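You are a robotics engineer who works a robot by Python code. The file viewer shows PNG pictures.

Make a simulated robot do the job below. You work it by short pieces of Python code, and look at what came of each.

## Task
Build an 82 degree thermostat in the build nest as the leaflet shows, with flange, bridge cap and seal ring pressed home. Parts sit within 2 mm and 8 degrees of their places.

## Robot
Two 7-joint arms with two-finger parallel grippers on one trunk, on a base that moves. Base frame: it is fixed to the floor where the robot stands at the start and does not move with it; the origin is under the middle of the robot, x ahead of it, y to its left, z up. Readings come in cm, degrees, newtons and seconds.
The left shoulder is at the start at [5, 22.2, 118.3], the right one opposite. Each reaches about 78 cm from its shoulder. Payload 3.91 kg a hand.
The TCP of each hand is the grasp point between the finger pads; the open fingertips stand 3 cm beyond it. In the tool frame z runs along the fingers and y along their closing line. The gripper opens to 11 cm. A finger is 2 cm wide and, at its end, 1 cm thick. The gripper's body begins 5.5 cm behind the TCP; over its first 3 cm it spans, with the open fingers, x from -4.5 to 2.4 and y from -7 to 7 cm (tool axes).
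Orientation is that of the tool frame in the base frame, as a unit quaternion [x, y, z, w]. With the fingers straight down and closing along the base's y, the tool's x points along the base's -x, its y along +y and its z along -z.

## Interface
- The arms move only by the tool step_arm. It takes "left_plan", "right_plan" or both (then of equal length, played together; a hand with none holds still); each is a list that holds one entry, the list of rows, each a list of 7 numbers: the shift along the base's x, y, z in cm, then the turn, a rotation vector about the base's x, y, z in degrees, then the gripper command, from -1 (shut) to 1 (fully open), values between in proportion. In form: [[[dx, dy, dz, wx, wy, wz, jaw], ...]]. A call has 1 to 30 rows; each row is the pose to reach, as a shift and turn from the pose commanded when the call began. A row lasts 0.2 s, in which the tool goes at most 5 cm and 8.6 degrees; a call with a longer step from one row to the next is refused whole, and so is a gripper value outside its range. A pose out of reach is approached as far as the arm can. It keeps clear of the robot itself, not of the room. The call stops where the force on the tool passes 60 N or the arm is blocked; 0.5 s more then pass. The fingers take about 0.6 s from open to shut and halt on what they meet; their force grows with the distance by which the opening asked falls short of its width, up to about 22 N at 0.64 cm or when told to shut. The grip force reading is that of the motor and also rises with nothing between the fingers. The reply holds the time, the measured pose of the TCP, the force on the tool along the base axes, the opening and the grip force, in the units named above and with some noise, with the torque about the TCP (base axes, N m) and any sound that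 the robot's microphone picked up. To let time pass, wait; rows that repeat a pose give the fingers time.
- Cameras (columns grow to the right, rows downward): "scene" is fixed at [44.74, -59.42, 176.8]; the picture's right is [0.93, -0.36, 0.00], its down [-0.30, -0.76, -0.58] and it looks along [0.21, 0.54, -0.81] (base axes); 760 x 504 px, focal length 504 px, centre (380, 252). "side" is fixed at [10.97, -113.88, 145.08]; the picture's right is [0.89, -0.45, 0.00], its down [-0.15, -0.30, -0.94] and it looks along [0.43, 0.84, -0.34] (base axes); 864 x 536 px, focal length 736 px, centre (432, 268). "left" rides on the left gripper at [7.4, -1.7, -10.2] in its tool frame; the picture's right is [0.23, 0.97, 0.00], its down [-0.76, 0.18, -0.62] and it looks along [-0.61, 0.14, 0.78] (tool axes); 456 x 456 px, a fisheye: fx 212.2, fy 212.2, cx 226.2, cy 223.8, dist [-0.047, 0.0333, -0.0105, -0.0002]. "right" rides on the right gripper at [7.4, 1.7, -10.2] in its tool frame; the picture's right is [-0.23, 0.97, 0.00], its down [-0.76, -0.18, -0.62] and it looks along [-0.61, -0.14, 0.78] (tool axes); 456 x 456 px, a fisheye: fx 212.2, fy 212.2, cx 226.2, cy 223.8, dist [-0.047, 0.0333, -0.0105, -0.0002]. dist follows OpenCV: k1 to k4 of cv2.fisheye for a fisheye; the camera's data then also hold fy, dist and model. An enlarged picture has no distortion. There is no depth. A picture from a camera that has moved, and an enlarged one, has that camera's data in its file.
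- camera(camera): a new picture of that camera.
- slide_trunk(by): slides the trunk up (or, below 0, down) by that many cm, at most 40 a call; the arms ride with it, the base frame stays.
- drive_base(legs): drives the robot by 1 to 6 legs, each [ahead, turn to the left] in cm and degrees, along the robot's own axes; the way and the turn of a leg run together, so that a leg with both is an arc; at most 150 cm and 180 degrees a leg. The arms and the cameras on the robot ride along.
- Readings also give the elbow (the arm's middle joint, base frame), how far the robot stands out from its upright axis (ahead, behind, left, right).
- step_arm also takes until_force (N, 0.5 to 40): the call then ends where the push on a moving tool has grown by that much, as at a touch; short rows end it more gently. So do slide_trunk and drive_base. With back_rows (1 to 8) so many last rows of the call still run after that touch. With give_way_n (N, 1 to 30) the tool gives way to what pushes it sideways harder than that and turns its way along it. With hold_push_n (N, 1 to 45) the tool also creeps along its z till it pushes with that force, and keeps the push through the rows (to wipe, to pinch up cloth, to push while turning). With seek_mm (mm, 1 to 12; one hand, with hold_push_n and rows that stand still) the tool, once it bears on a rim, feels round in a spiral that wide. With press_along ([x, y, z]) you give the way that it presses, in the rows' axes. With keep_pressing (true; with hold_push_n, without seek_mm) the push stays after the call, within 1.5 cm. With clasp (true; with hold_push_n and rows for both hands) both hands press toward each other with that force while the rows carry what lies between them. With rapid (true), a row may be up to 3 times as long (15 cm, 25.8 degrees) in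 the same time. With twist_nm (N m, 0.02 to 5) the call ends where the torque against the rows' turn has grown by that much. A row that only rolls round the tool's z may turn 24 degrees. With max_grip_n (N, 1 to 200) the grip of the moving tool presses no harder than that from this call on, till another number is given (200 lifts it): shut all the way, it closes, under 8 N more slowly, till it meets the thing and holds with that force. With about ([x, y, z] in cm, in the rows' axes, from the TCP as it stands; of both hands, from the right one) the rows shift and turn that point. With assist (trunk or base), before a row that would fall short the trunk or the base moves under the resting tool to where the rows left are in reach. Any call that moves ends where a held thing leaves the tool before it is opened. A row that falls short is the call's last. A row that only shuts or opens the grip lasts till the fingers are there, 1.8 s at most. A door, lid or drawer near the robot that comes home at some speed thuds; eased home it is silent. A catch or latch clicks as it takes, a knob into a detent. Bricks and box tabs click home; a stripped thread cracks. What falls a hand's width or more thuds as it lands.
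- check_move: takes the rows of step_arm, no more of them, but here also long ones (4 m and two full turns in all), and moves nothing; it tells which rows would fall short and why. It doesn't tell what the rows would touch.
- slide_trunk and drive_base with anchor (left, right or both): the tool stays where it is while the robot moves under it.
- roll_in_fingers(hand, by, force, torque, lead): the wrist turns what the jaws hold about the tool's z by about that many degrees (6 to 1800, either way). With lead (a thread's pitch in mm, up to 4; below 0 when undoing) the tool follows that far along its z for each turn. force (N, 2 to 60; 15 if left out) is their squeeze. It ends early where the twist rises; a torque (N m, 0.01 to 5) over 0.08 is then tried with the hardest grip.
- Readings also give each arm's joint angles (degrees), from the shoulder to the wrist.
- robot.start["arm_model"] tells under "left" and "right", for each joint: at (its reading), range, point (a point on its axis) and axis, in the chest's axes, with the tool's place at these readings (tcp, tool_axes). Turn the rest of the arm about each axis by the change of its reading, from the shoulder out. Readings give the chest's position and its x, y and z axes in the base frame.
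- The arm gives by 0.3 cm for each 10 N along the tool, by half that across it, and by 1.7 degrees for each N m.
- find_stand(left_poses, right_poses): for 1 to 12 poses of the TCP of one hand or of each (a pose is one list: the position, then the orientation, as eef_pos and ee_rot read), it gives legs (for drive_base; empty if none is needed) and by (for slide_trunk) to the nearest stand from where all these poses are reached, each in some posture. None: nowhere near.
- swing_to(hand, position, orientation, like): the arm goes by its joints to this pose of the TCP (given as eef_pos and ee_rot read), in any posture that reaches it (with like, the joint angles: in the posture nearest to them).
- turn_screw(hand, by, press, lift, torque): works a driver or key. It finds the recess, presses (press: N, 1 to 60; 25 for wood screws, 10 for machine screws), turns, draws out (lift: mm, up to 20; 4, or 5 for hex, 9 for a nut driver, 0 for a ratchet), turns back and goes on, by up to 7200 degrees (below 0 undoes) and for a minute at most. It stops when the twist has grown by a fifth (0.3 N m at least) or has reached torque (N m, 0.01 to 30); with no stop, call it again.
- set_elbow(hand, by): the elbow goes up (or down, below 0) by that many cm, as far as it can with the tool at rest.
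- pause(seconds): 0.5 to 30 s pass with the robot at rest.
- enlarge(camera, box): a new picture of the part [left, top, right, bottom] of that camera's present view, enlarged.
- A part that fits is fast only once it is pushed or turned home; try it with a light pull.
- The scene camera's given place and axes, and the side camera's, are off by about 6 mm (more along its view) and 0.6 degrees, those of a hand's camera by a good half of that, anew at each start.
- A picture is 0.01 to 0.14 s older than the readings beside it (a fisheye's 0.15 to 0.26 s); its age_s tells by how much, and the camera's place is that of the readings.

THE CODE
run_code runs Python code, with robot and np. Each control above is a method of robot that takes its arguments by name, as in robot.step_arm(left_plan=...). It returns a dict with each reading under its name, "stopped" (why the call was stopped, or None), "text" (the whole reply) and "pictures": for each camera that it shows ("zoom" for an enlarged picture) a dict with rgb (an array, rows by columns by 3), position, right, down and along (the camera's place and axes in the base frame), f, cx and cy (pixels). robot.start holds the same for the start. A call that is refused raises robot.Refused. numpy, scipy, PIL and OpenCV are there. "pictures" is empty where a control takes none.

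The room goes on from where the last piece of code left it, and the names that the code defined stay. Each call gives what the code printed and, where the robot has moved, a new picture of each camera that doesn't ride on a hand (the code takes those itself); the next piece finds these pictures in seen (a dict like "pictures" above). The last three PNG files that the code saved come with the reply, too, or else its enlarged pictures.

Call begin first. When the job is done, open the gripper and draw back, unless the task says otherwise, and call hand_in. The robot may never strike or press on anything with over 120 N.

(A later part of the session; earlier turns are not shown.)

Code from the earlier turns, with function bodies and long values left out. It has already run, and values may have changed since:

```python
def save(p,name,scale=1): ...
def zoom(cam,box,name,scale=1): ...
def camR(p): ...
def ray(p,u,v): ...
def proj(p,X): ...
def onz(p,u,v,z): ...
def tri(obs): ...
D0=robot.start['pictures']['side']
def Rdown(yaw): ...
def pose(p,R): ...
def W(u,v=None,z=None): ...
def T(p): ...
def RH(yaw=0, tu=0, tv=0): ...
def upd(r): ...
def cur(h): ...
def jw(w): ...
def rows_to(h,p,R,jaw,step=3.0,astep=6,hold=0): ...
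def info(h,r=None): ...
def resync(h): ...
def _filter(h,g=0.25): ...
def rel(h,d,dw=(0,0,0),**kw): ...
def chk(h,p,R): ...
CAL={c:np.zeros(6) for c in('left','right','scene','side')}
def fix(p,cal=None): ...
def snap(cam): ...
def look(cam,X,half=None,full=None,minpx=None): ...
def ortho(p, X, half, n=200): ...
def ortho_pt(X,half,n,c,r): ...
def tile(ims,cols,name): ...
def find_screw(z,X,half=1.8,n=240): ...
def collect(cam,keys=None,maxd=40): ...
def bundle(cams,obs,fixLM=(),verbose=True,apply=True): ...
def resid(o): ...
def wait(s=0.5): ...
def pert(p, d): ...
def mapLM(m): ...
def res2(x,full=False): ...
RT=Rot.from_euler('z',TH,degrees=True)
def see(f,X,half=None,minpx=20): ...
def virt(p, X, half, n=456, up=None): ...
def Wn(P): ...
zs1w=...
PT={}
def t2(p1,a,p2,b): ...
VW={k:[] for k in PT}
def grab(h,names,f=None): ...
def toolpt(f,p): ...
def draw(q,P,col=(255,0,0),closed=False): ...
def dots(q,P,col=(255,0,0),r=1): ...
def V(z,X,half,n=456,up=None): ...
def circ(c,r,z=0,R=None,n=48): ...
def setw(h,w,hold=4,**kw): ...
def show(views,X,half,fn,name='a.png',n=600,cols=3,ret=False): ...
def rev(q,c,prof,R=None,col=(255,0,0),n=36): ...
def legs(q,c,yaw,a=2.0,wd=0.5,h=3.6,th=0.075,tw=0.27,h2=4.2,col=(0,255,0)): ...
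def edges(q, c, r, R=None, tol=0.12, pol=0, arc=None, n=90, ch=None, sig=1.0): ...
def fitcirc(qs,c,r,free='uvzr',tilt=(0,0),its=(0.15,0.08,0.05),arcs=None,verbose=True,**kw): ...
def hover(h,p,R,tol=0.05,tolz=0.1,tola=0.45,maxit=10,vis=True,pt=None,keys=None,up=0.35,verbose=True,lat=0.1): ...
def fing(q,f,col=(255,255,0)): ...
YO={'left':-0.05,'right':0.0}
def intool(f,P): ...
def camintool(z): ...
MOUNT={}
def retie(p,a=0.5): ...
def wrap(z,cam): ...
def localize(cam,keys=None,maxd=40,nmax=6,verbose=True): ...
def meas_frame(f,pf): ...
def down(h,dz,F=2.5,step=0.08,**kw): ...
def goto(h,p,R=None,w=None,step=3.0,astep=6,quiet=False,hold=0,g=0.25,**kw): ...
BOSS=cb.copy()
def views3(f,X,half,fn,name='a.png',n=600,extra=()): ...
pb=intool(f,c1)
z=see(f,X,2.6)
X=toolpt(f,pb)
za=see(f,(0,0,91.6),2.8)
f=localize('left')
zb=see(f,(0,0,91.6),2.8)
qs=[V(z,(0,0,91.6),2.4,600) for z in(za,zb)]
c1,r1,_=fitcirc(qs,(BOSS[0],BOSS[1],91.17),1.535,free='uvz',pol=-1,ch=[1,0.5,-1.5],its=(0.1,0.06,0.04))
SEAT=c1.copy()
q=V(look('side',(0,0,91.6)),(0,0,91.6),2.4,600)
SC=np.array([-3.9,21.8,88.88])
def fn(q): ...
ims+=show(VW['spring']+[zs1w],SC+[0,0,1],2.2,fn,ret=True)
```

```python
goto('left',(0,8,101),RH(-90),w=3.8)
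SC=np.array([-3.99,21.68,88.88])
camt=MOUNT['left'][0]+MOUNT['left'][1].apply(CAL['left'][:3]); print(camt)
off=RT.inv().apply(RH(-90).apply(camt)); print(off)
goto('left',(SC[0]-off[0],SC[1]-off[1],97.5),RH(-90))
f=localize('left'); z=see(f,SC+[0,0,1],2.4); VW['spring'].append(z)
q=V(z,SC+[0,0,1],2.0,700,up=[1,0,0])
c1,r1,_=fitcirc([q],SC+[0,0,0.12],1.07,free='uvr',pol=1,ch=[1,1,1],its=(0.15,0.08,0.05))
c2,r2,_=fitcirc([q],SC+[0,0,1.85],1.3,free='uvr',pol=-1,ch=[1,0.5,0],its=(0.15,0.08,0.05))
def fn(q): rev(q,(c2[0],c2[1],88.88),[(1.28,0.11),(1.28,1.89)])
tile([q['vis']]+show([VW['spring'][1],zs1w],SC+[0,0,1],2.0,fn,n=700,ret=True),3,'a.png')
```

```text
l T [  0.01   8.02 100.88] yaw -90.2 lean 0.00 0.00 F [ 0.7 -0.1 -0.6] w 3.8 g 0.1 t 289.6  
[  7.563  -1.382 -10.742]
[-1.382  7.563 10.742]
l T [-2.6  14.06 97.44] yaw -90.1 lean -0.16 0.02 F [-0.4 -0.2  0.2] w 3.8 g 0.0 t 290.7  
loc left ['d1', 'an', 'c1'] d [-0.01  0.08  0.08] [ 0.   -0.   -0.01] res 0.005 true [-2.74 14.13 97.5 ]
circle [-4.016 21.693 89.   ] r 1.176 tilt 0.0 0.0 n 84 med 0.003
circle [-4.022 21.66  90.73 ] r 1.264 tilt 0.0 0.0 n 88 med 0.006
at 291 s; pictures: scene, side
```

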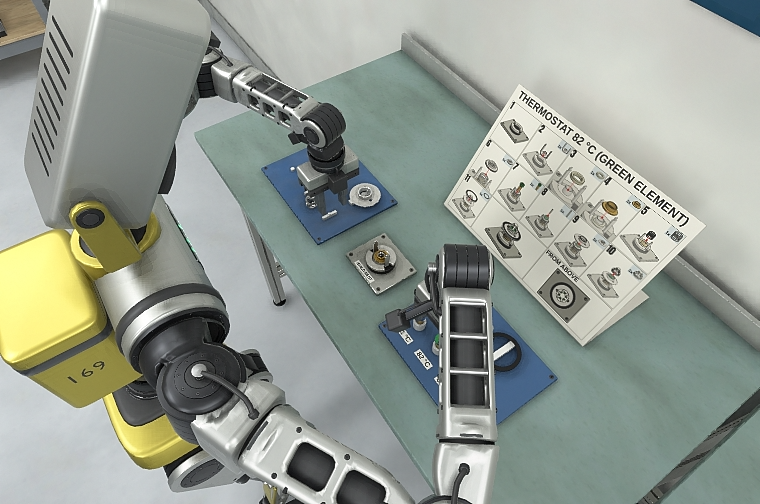

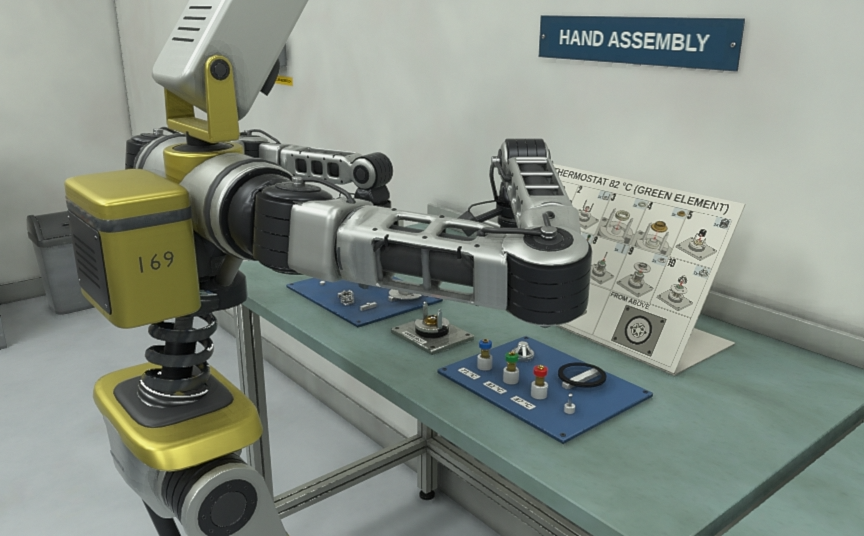

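View /workdir/runs/start0/a.png

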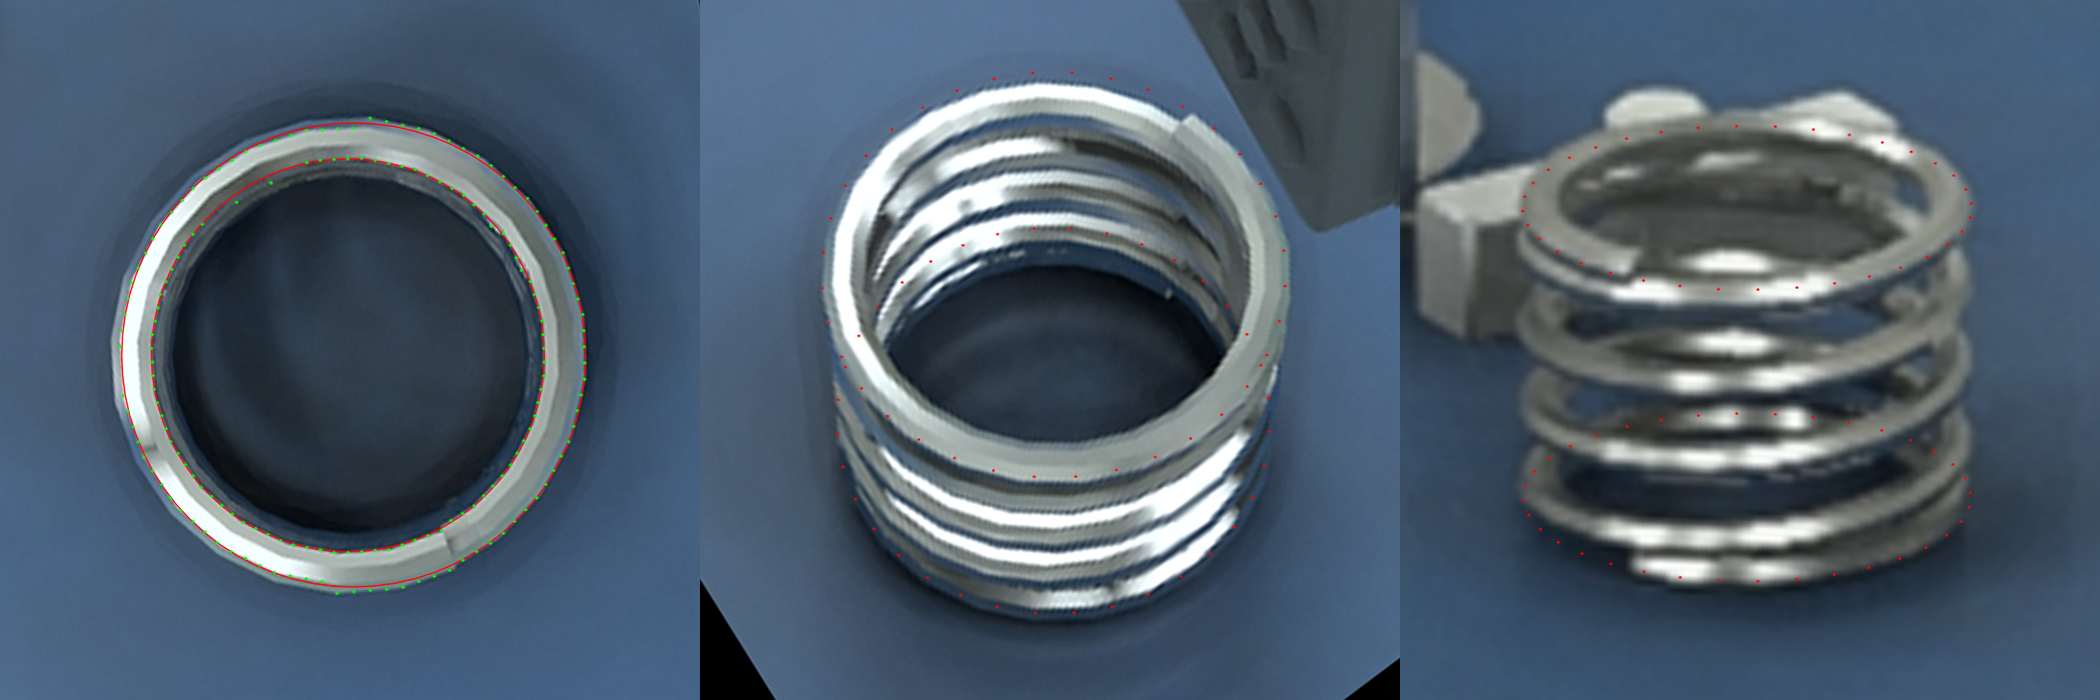

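```python
SC=np.array([-4.02,21.69,88.88])
goto('left',(SC[0],SC[1],96.5),RH(-90),w=3.5)
goto('left',(SC[0],SC[1],92.9),RH(-90),step=0.5,until_force=3)
f=hover('left',SC,RH(-90),pt=(0,YO['left'],3.6),tol=0.06,tolz=0.12,tola=0.4,maxit=12)
def fsp(q,c): rev(q,c,[(1.29,0.11),(1.29,1.89)])
z=see(f,SC+[0,0,1],2.6); q=V(z,SC+[0,0,1],2.2,600); fsp(q,SC); ims=[q['vis']]; ps0=intool(f,SC); print(ps0)
setw('left',3.05); setw('left',0,hold=6,max_grip_n=8)
f=localize('left'); ps=intool(f,SC); ps[1]=0.022; print(ps); X=toolpt(f,ps)
z=see(f,SC+[0,0,1],2.6); q=V(z,SC+[0,0,1],2.2,600); fsp(q,X); ims.append(q['vis'])
rel('left',(0,0,1.5),step=0.4); goto('left',(-4,21.7,100.5),RH(-90),step=1.5)
f=localize('left'); X=toolpt(f,ps); z=see(f,X+[0,0,1],2.6); q=V(z,X+[0,0,1],2.2,600); fsp(q,X); ims.append(q['vis'])
tile(ims,3,'a.png')
```

```text
l T [-4.15 21.73 96.48] yaw -90.1 lean -0.16 0.02 F [0.2 0.5 0.2] w 3.51 g 0.0 t 292.2  
l T [-4.08 21.68 92.82] yaw -90.0 lean 0.16 -0.02 F [-0.  -0.2  0.3] w 3.51 g 0.0 t 294.1  
hover left tries 2 err [ 0.026 -0.014  0.004] rot [ 0.13  0.04 -0.16] d [0. 0. 0.]
l T [-3.94 21.69 92.51] yaw -90.0 lean 0.00 0.00 F [-0.1 -0.2  0.1] w 3.51 g 0.0 t 297.2  
[ 0.014 -0.006  3.604]
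l T [-3.96 21.63 92.42] yaw -89.5 lean -0.02 -0.16 F [ 0.1 -0.1  0.2] w 3.01 g 0.0 t 298.4  
l T [-3.96 21.63 92.42] yaw -89.5 lean -0.02 -0.16 F [-0.1 -0.1  0. ] w 2.57 g 6.1 t 300.2  
loc left [] d [0. 0. 0.] [0. 0. 0.] res -1.000 true [-4.06 21.59 92.5 ]
[0.091 0.022 3.619]
l T [-3.93 21.72 94.09] yaw -89.5 lean -0.02 -0.16 F [-0.7  0.4 -0.8] w 2.57 g 6.9 t 302.0  
l T [ -3.94  21.8  100.57] yaw -89.5 lean -0.02 -0.16 F [0.2 0.2 0.3] w 2.57 g 6.6 t 303.4  
loc left ['c1'] d [0.05 0.02 0.02] [ 0.   -0.    0.01] res 0.001 true [ -3.96  21.78 100.56]
at 304 s; pictures: scene, side, a.png
```

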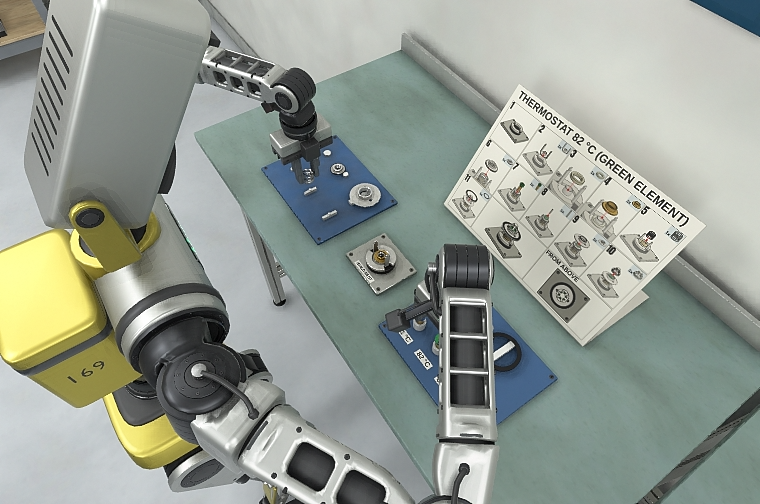

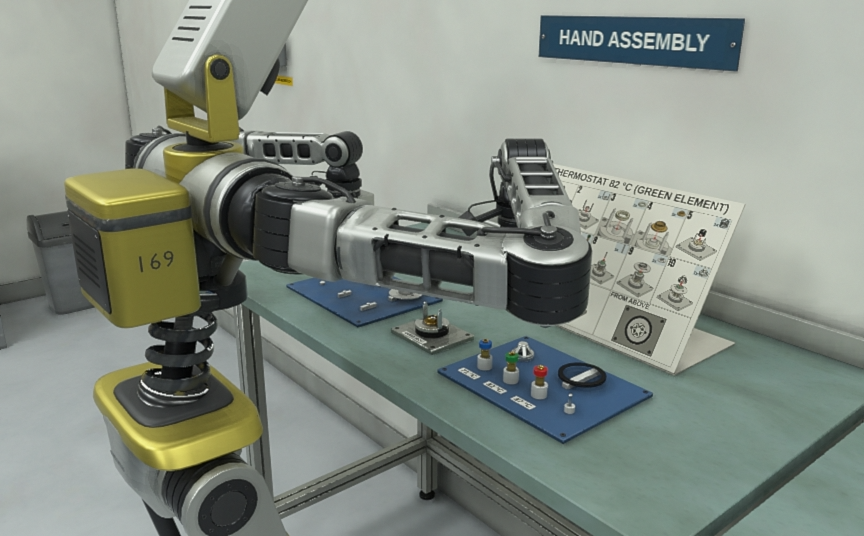

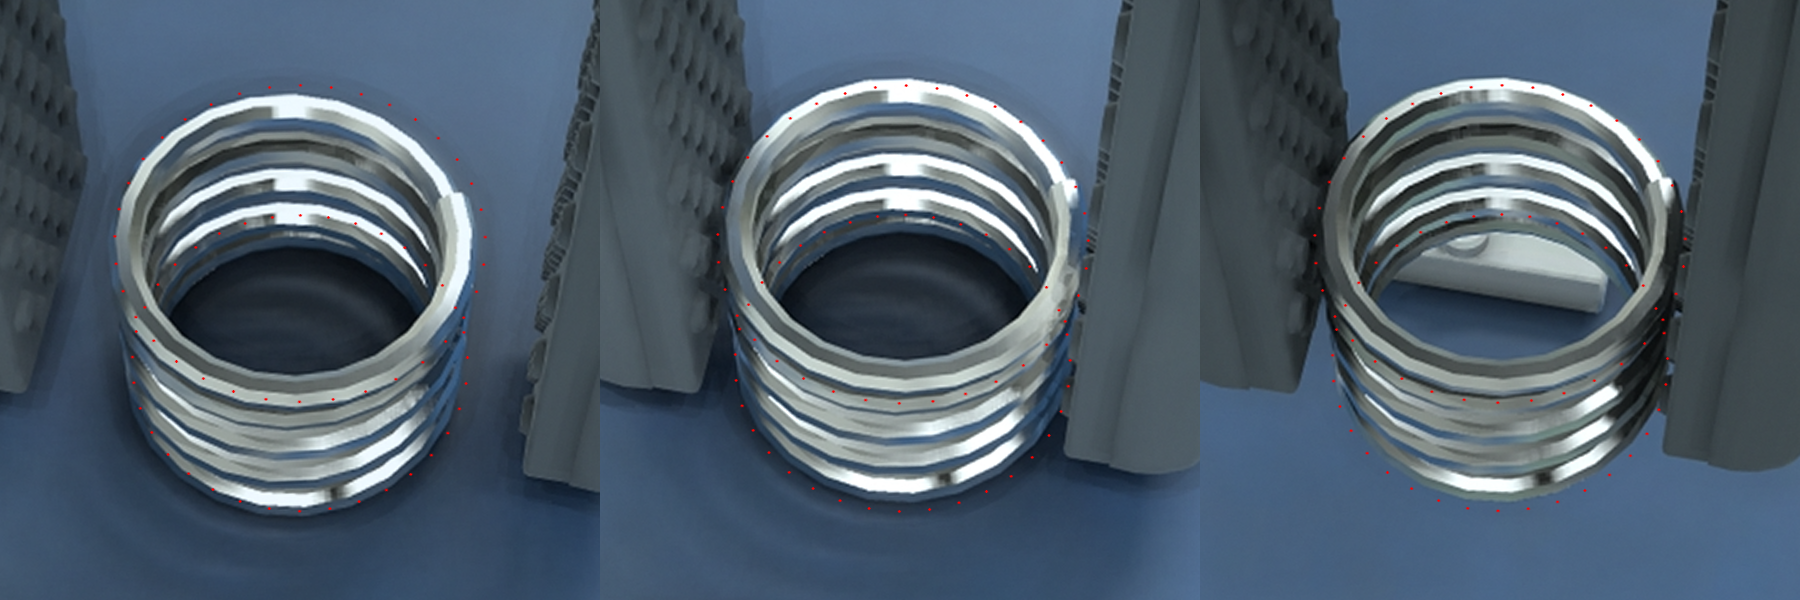

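```python
print(chk('right',(-16,-22,118),RH(0)))
goto('right',(-16,-22,118),RH(0))
goto('left',(0,6,100.5),RH(-39))
f=localize('left'); X=toolpt(f,ps)
print(T(wrap(D0,'side')['position']))
def fn(q): fsp(q,X)
views3(f,X+[0,0,1],2.0,fn)
```

```text
every row is in reach
r T [-16.08 -22.09 117.93] yaw 0.2 lean -0.13 -0.10 F [ 0.5 -0.1 -0.1] w 10.99 g 0.1 t 305.6  
l T [  0.04   6.07 100.42] yaw -38.9 lean -0.10 -0.21 F [ 0.8 -0.6  0.4] w 2.57 g 5.8 t 307.9  
loc left ['d1', 'an', 'dn', 'cn', 'c1', 'a2'] d [-0.07 -0.03  0.01] [-0.   -0.    0.03] res 0.005 true [ -0.14   5.95 100.44]
[-78.31  -93.98  144.591]
at 308 s; pictures: scene, side, a.png
```

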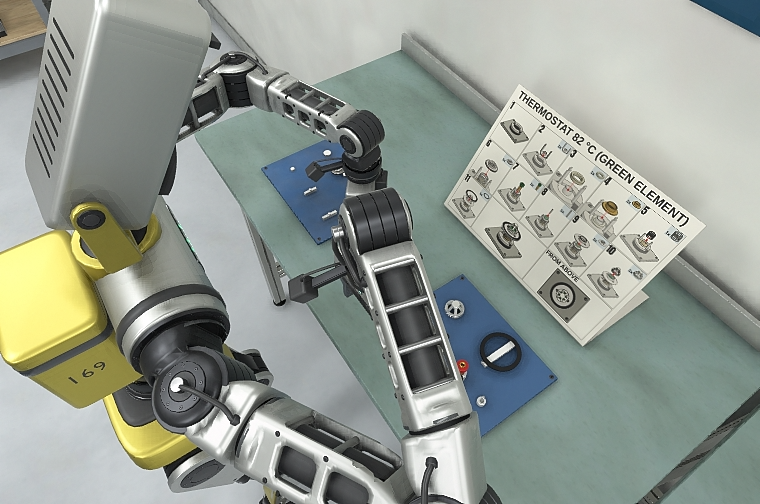

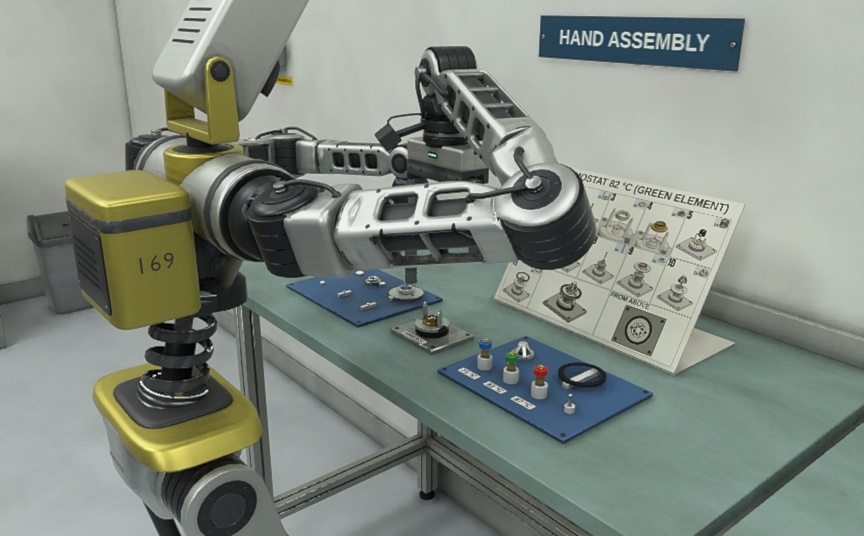

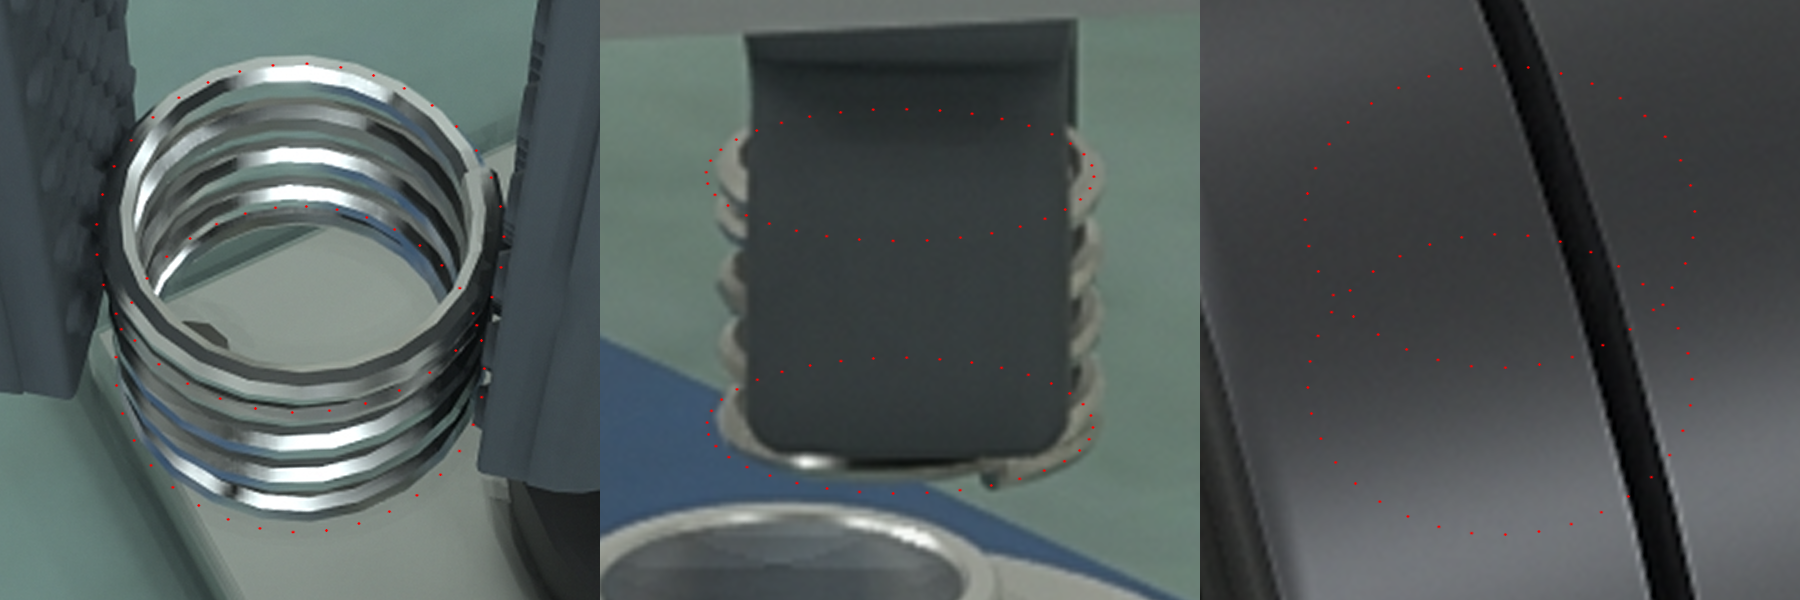

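```python
ps=np.array([0.025,0.022,3.55])
goto('right',(-10,-32,113),RH(0))
goto('left',(SEAT[0],SEAT[1],100),RH(-90))
goto('left',(SEAT[0],SEAT[1],96.3),RH(-90),step=0.6,until_force=3)
f=hover('left',(SEAT[0],SEAT[1],92.2),RH(-90),pt=ps,tol=0.035,tolz=0.1,tola=0.6,maxit=16)
X=toolpt(f,ps)
def fn(q): fsp(q,X); rev(q,SEAT,[(1.0,0.7),(1.535,0)],col=(0,255,0))
views3(f,X+[0,0,0.5],2.6,fn)
```

```text
r T [-10.09 -32.33 112.96] yaw 0.2 lean 0.19 -0.37 F [-0.4  0.4  0.3] w 10.99 g 0.0 t 309.9  
l T [ 0.11  0.11 99.9 ] yaw -90.1 lean -0.14 0.18 F [-0.4 -0.3 -0.7] w 2.57 g 6.5 t 312.2  
l T [ 0.08 -0.22 96.33] yaw -89.9 lean -0.16 0.02 F [ 0.8  0.7 -0.1] w 2.57 g 6.4 t 314.0  
hover left tries 3 err [0.021 0.012 0.004] rot [-0.16  0.02  0.14] d [-0.    0.03  0.08]
l T [ 0.12 -0.09 95.62] yaw -89.9 lean -0.14 0.18 F [ 0.2 -0.1 -0.3] w 2.57 g 6.1 t 319.0
at 319 s; pictures: scene, side, a.png
```

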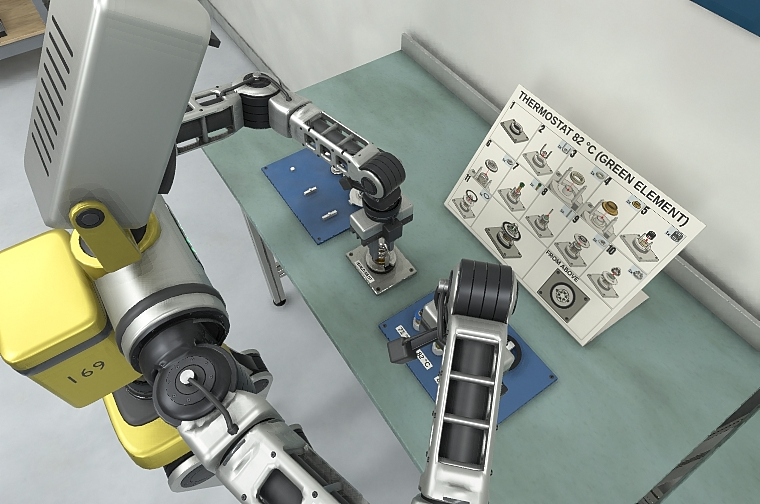

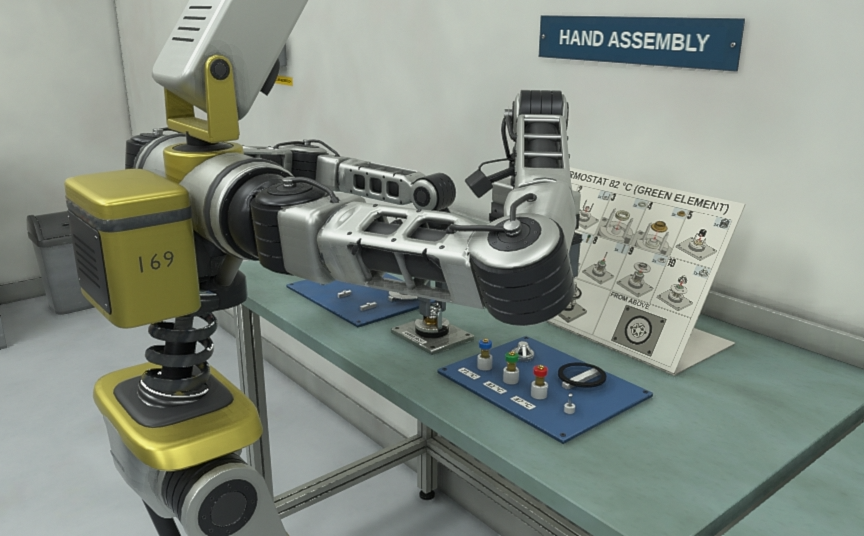

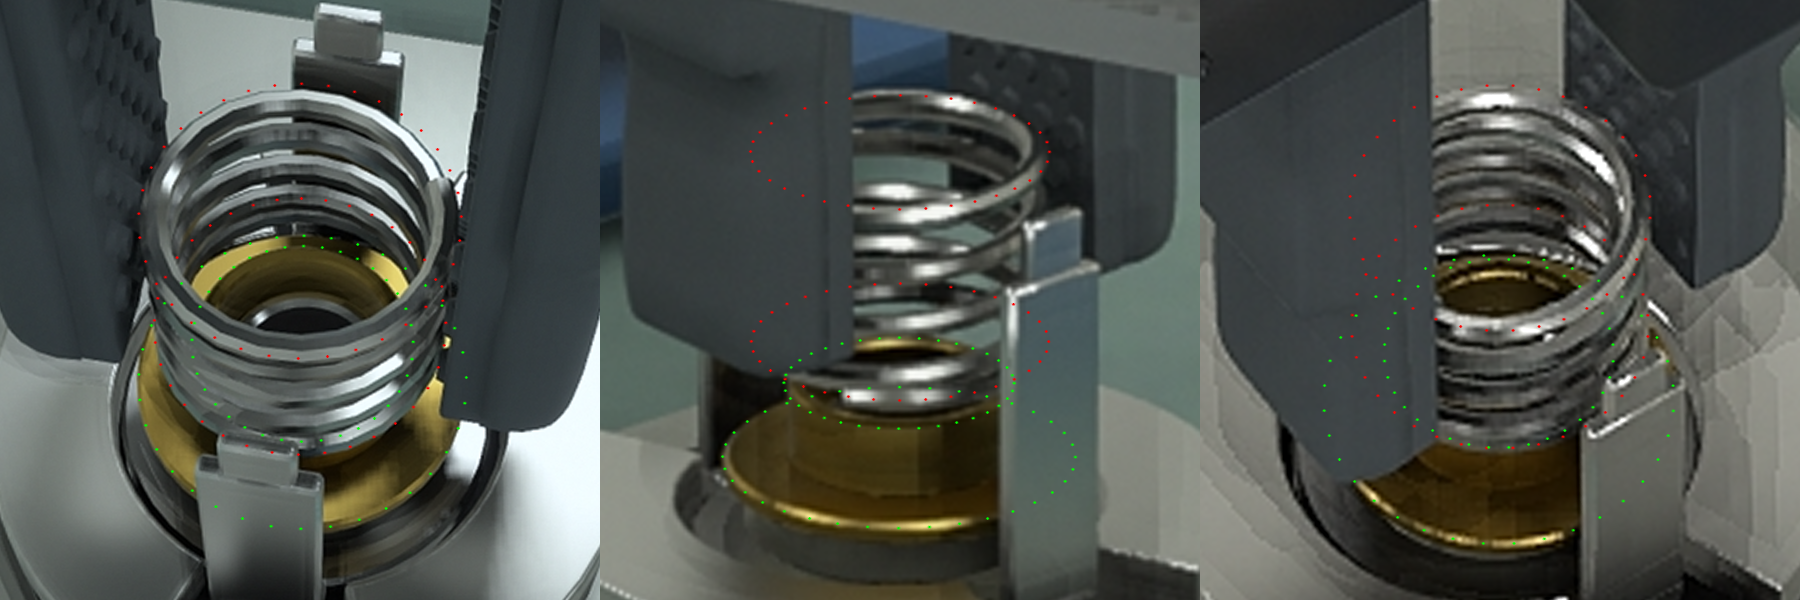

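```python
r=down('left',1.15)
f=localize('left'); X=toolpt(f,ps); print(X)
views3(f,X+[0,0,0.5],2.6,fn)
```

```text
down: stopped  
l T [ 0.26 -0.07 94.79] yaw -89.9 lean -0.14 0.18 F [-0.6  0.1 -0.2] w 2.57 g 6.4 t 323.2  
loc left ['an', 'bn', 'dn'] d [-0.06 -0.02  0.02] [-0.    0.    0.03] res 0.002 true [ 0.1  -0.1  94.82]
[ 0.126 -0.085 91.275]
at 324 s; pictures: scene, side, a.png
```

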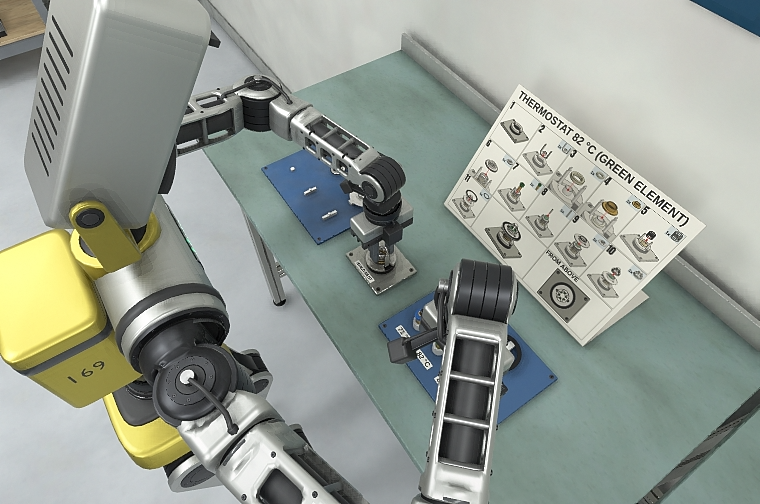

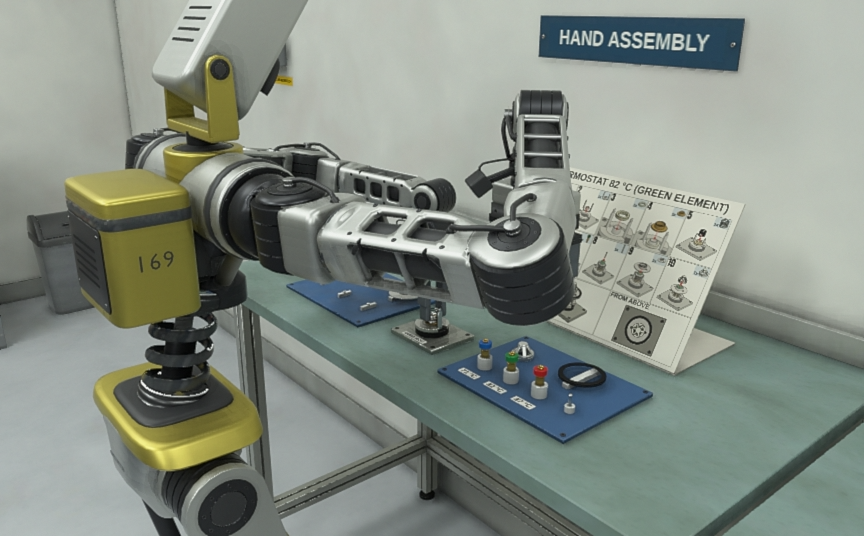

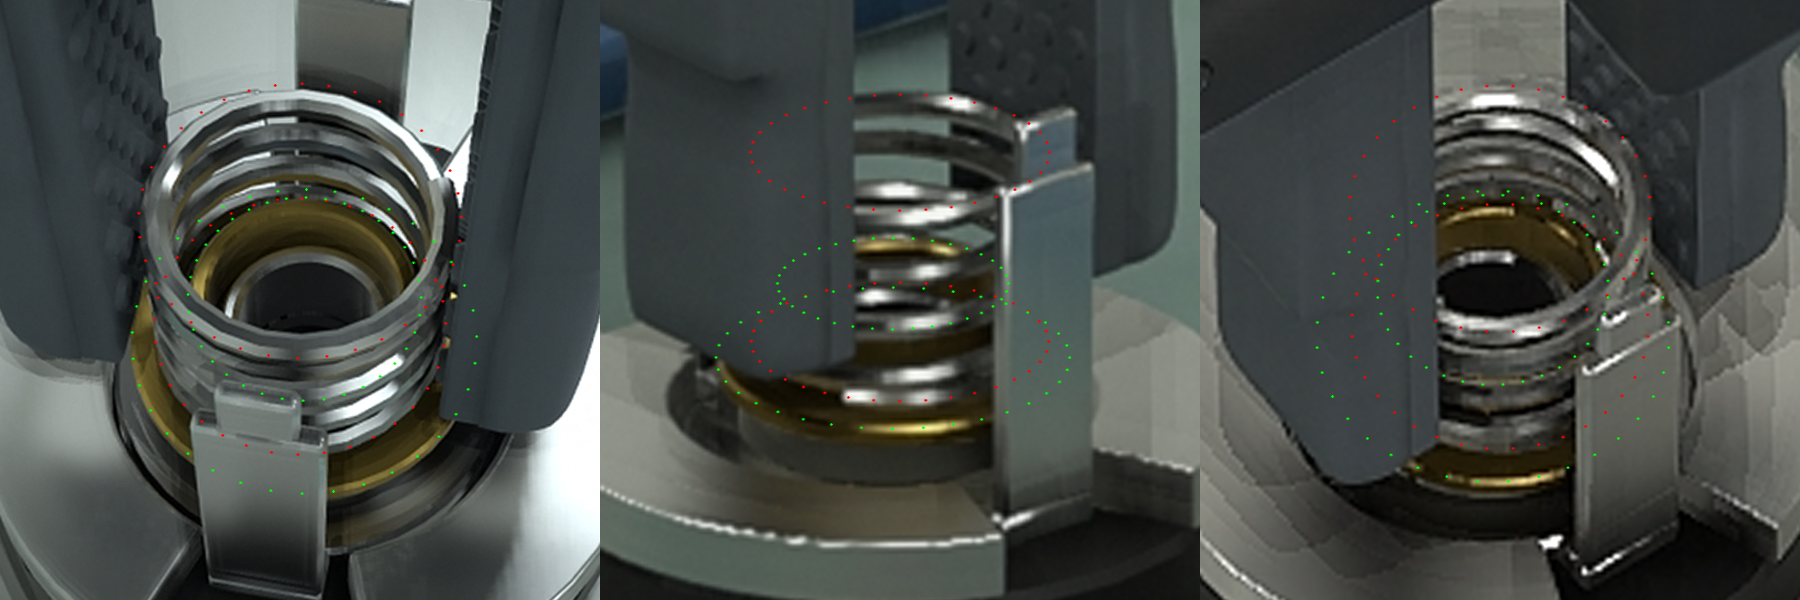

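```python
for i in range(4):
    e=toolpt(f,ps)-np.array([0.04,-0.02,91.3])
    print(e)
    if np.hypot(e[0],e[1])<0.055: break
    rel('left',(-0.6*e[0],-0.6*e[1],0.03 if i==0 else 0),hold=2)
    f=localize('left',nmax=3)
X=toolpt(f,ps); print(X)
```

```text
[ 0.086 -0.065 -0.025]
l T [ 0.21  0.12 94.85] yaw -89.9 lean -0.14 0.18 F [-0.3 -0.3 -0.1] w 2.57 g 6.4 t 324.4  
loc left ['an', 'bn', 'dn'] d [-0.06 -0.06  0.01] [-0.    0.    0.02] res 0.001 true [ 0.02 -0.05 94.82]
[ 0.007 -0.01  -0.027]
[ 0.047 -0.03  91.273]
at 325 s; pictures: scene, side, 1022_zoom.png, 1023_zoom.png, 1024_zoom.png
```

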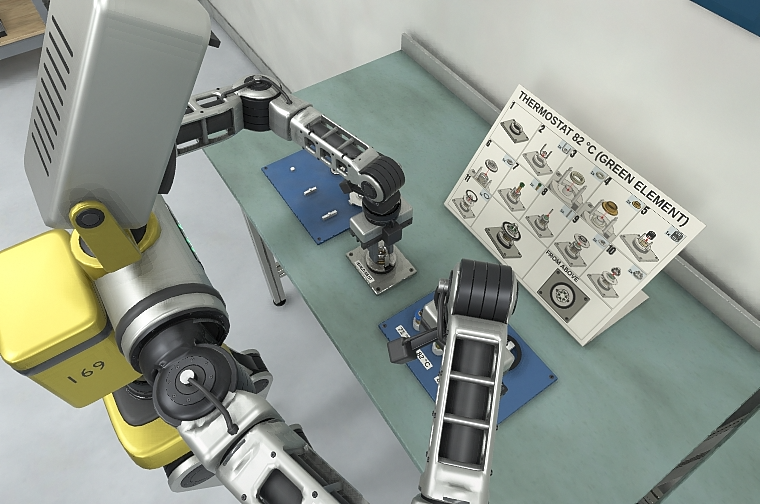

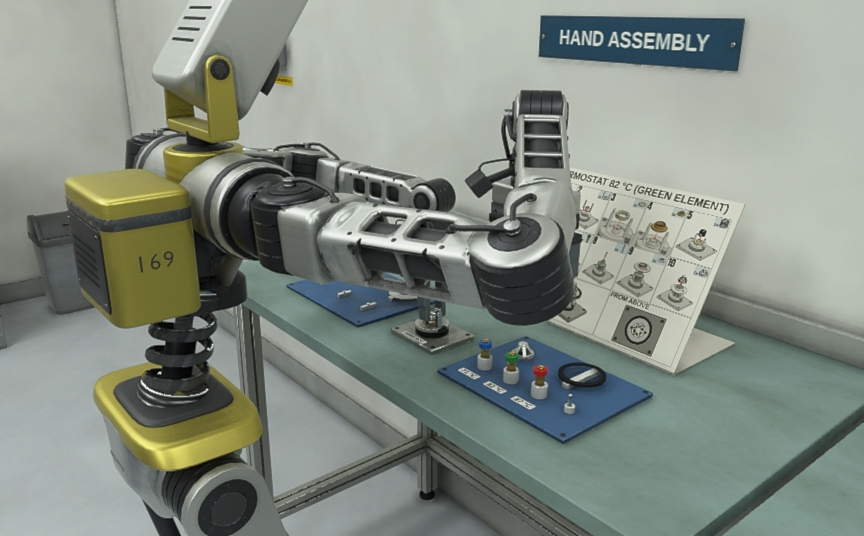

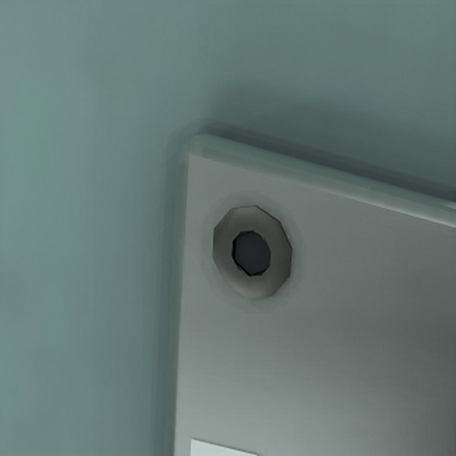

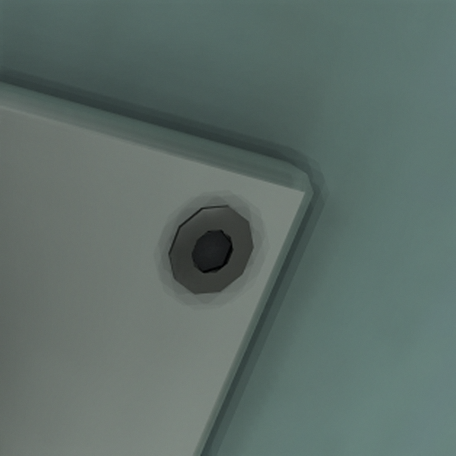

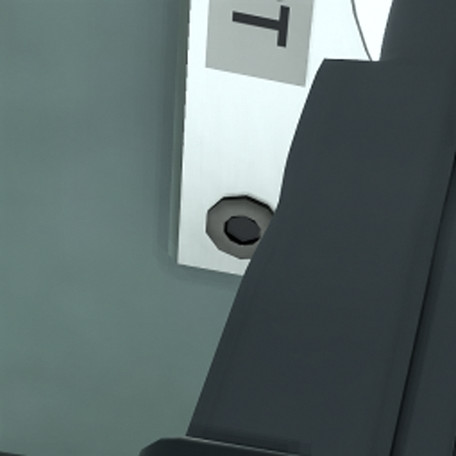

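```python
setw('left',3.5,hold=5)
rel('left',(0,0,4.5),step=0.7)
goto('left',(-off[0],-off[1],99.5),RH(-90))
f=localize('left'); z=see(f,(0,0,92.5),2.8); q=V(z,(0,0,92.5),2.5,600,up=[1,0,0])
c1,_,_=fitcirc([q],BOSS,0.617,free='uv',pol=1,ch=[1,1,1],its=(0.1,0.04))
c2,r2,_=fitcirc([q],(0.05,-0.03,93.1),1.06,free='uvr',pol=1,ch=[1,1,1],its=(0.08,0.05))
rev(q,(0.05,-0.03,91.25),[(1.29,1.89)],col=(255,255,0)); legs(q,[c1[0],c1[1],90.26],0,a=2.06,h=3.4,h2=3.9)
q2=V(look('side',(0,0,92.3)),(0,0,92.3),2.6,600); fsp(q2,(0.05,-0.03,91.25))
ims=[q['vis'],q2['vis']]
qv=[V(z,PT['valve'],2.3,600) for z in VW['valve']]
cv1,rv1,tv=fitcirc(qv,[6.5,27.65,89.95],0.74,free='uvzr',pol=1,ch=[1,1,0],its=(0.15,0.08,0.04))
cv2_,rv2,tv=fitcirc(qv,[6.5,27.65,89.5],1.65,free='uvzrab',pol=-1,ch=[1,1,0],its=(0.15,0.08,0.04))
q=V(zs1w,PT['valve'],2.3,600); rev(q,cv1,[(rv1,0),(1.15,0)]); rev(q,cv2_,[(rv2,0)]); rev(q,(cv1[0],cv1[1],88.88),[(1.0,0)],col=(0,255,0))
tile(ims,2,'a.png'); tile([x['vis'] for x in qv+[q]],3,'b.png')
```

```text
l T [ 0.22  0.11 94.85] yaw -89.8 lean 0.32 -0.03 F [ 0.2  0.  -0.1] w 3.59 g 0.1 t 326.3  
l T [ 0.1   0.06 99.16] yaw -89.9 lean 0.48 -0.05 F [-0.3  0.9 -1. ] w 3.59 g 0.1 t 328.1  
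l T [ 1.39 -7.57 99.44] yaw -89.9 lean 0.23 -0.11 F [-0.4 -0.3 -0.7] w 3.59 g 0.1 t 329.2  
loc left ['dn', 'cn', 'a2', 'b2'] d [ 0.13 -0.01  0.02] [ 0.   -0.02 -0.09] res 0.008 true [ 1.37 -7.61 99.45]
circle [ 0.042 -0.029 91.489] r 0.617 tilt 0.0 0.0 n 90 med 0.000
circle [ 0.048 -0.013 93.1  ] r 1.072 tilt 0.0 0.0 n 88 med 0.003
circle [ 6.349 27.517 90.048] r 0.730 tilt 0.0 0.0 n 99 med 0.010
circle [ 6.27  27.412 89.591] r 1.642 tilt -0.5 -1.0 n 173 med 0.004
at 330 s; pictures: scene, side, a.png, b.png
```

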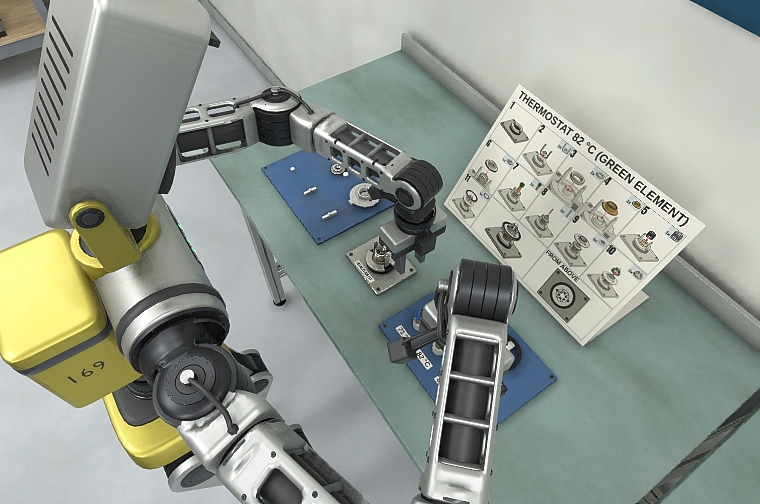

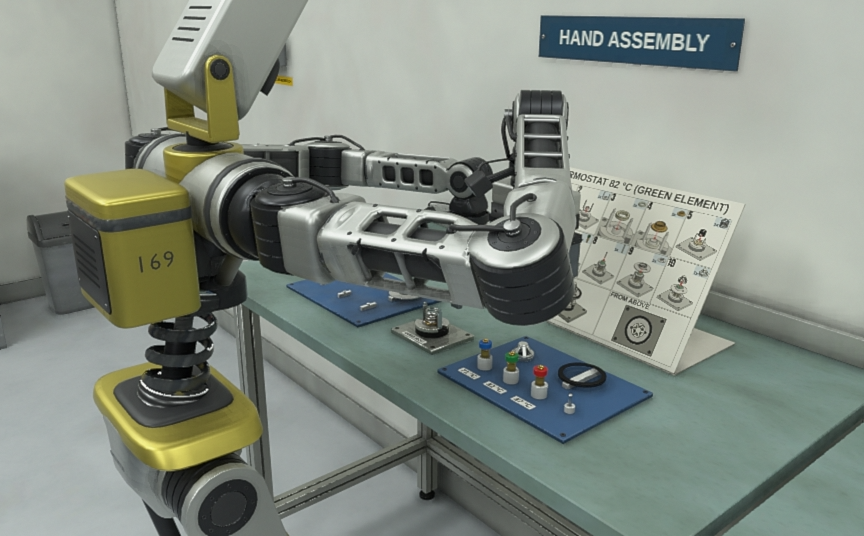

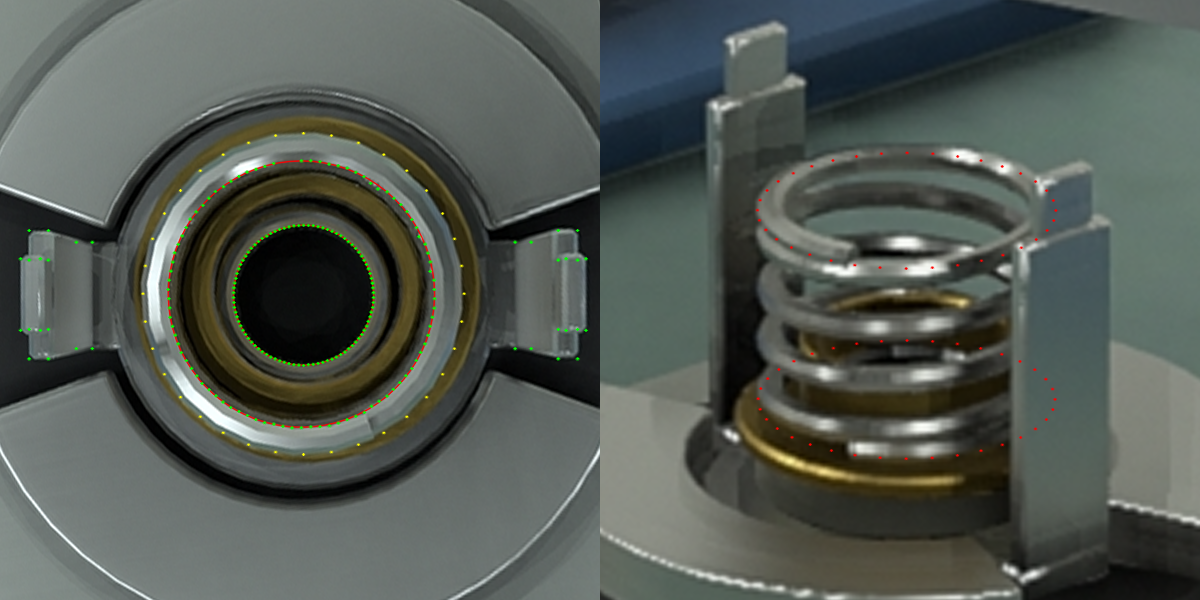

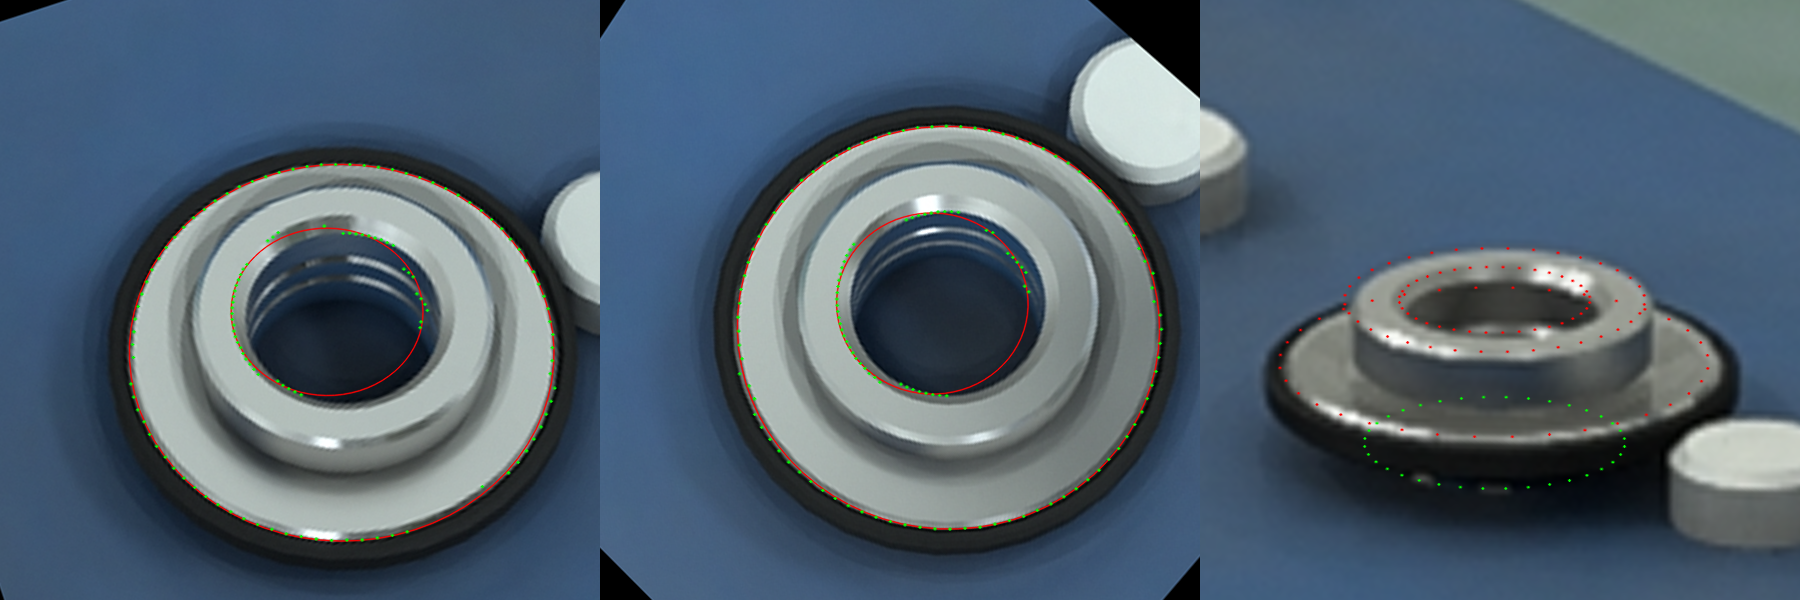

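```python
SPR=c2.copy(); BOSS=c1.copy()
VC=cv2_.copy()
goto('left',(1,0,101),RH(-90),w=3.3)
goto('left',(VC[0],VC[1],99.5),RH(-90))
goto('left',(VC[0],VC[1],94.3),RH(-90),step=1.2)
f=localize('left'); z=see(f,VC,2.8); VW['valve'].append(z)
qv=[V(z,VC,2.4,600) for z in VW['valve']]
VC,rv2,tv=fitcirc(qv,VC,1.645,free='uvzr',pol=-1,ch=[1,1,0],its=(0.1,0.06,0.04)); ims=[qv[-1]['vis']]
goto('left',(VC[0],VC[1],92.95),RH(-90),step=0.3,until_force=3)
f=hover('left',VC,RH(-90),pt=(0,YO['left'],3.05),tol=0.07,tolz=0.05,tola=0.4,maxit=14)
setw('left',2.8); f=localize('left'); print(intool(f,VC))
z=see(f,VC,2.8); q=V(z,VC,2.4,600); rev(q,VC,[(1.645,0)]); ims.append(q['vis']); tile(ims,2,'a.png')
```

```text
l T [  0.92   0.   101.15] yaw -89.8 lean -0.23 0.11 F [ 0.3  0.5 -0.4] w 3.82 g 0.5 t 331.2  
l T [ 6.34 27.33 99.51] yaw -89.9 lean 0.18 0.14 F [-0.4 -0.1 -0.3] w 3.31 g 0.0 t 333.7  
l T [ 6.19 27.25 94.27] yaw -89.9 lean 0.25 0.05 F [-0.1  1.7 -0.1] w 3.31 g 0.0 t 335.1  
loc left ['b1'] d [0.03 0.08 0.02] [ 0. -0.  0.] res 0.001 true [ 6.11 27.29 94.27]
circle [ 6.256 27.417 89.635] r 1.649 tilt 0.0 0.0 n 255 med 0.008
l T [ 6.33 27.55 92.84] yaw -89.9 lean 0.16 -0.02 F [ 0.   0.  -0.2] w 3.31 g 0.0 t 337.0  
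hover left tries 5 err [0.014 0.055 0.036] rot [ 0.17 -0.11 -0.24] d [-0.05 -0.02 -0.03]
l T [ 6.39 27.51 92.77] yaw -90.4 lean -0.09 -0.07 F [ 0.1 -0.2  0. ] w 3.31 g 0.1 t 346.1  
l T [ 6.39 27.5  92.77] yaw -90.4 lean -0.09 -0.07 F [-0. -0.  0.] w 3.02 g 0.1 t 347.7  
loc left ['b1'] d [-0.05 -0.02 -0.03] [-0.    0.    0.01] res 0.001 true [ 6.24 27.45 92.72]
[-0.043  0.007  3.086]
at 348 s; pictures: scene, side, a.png
```

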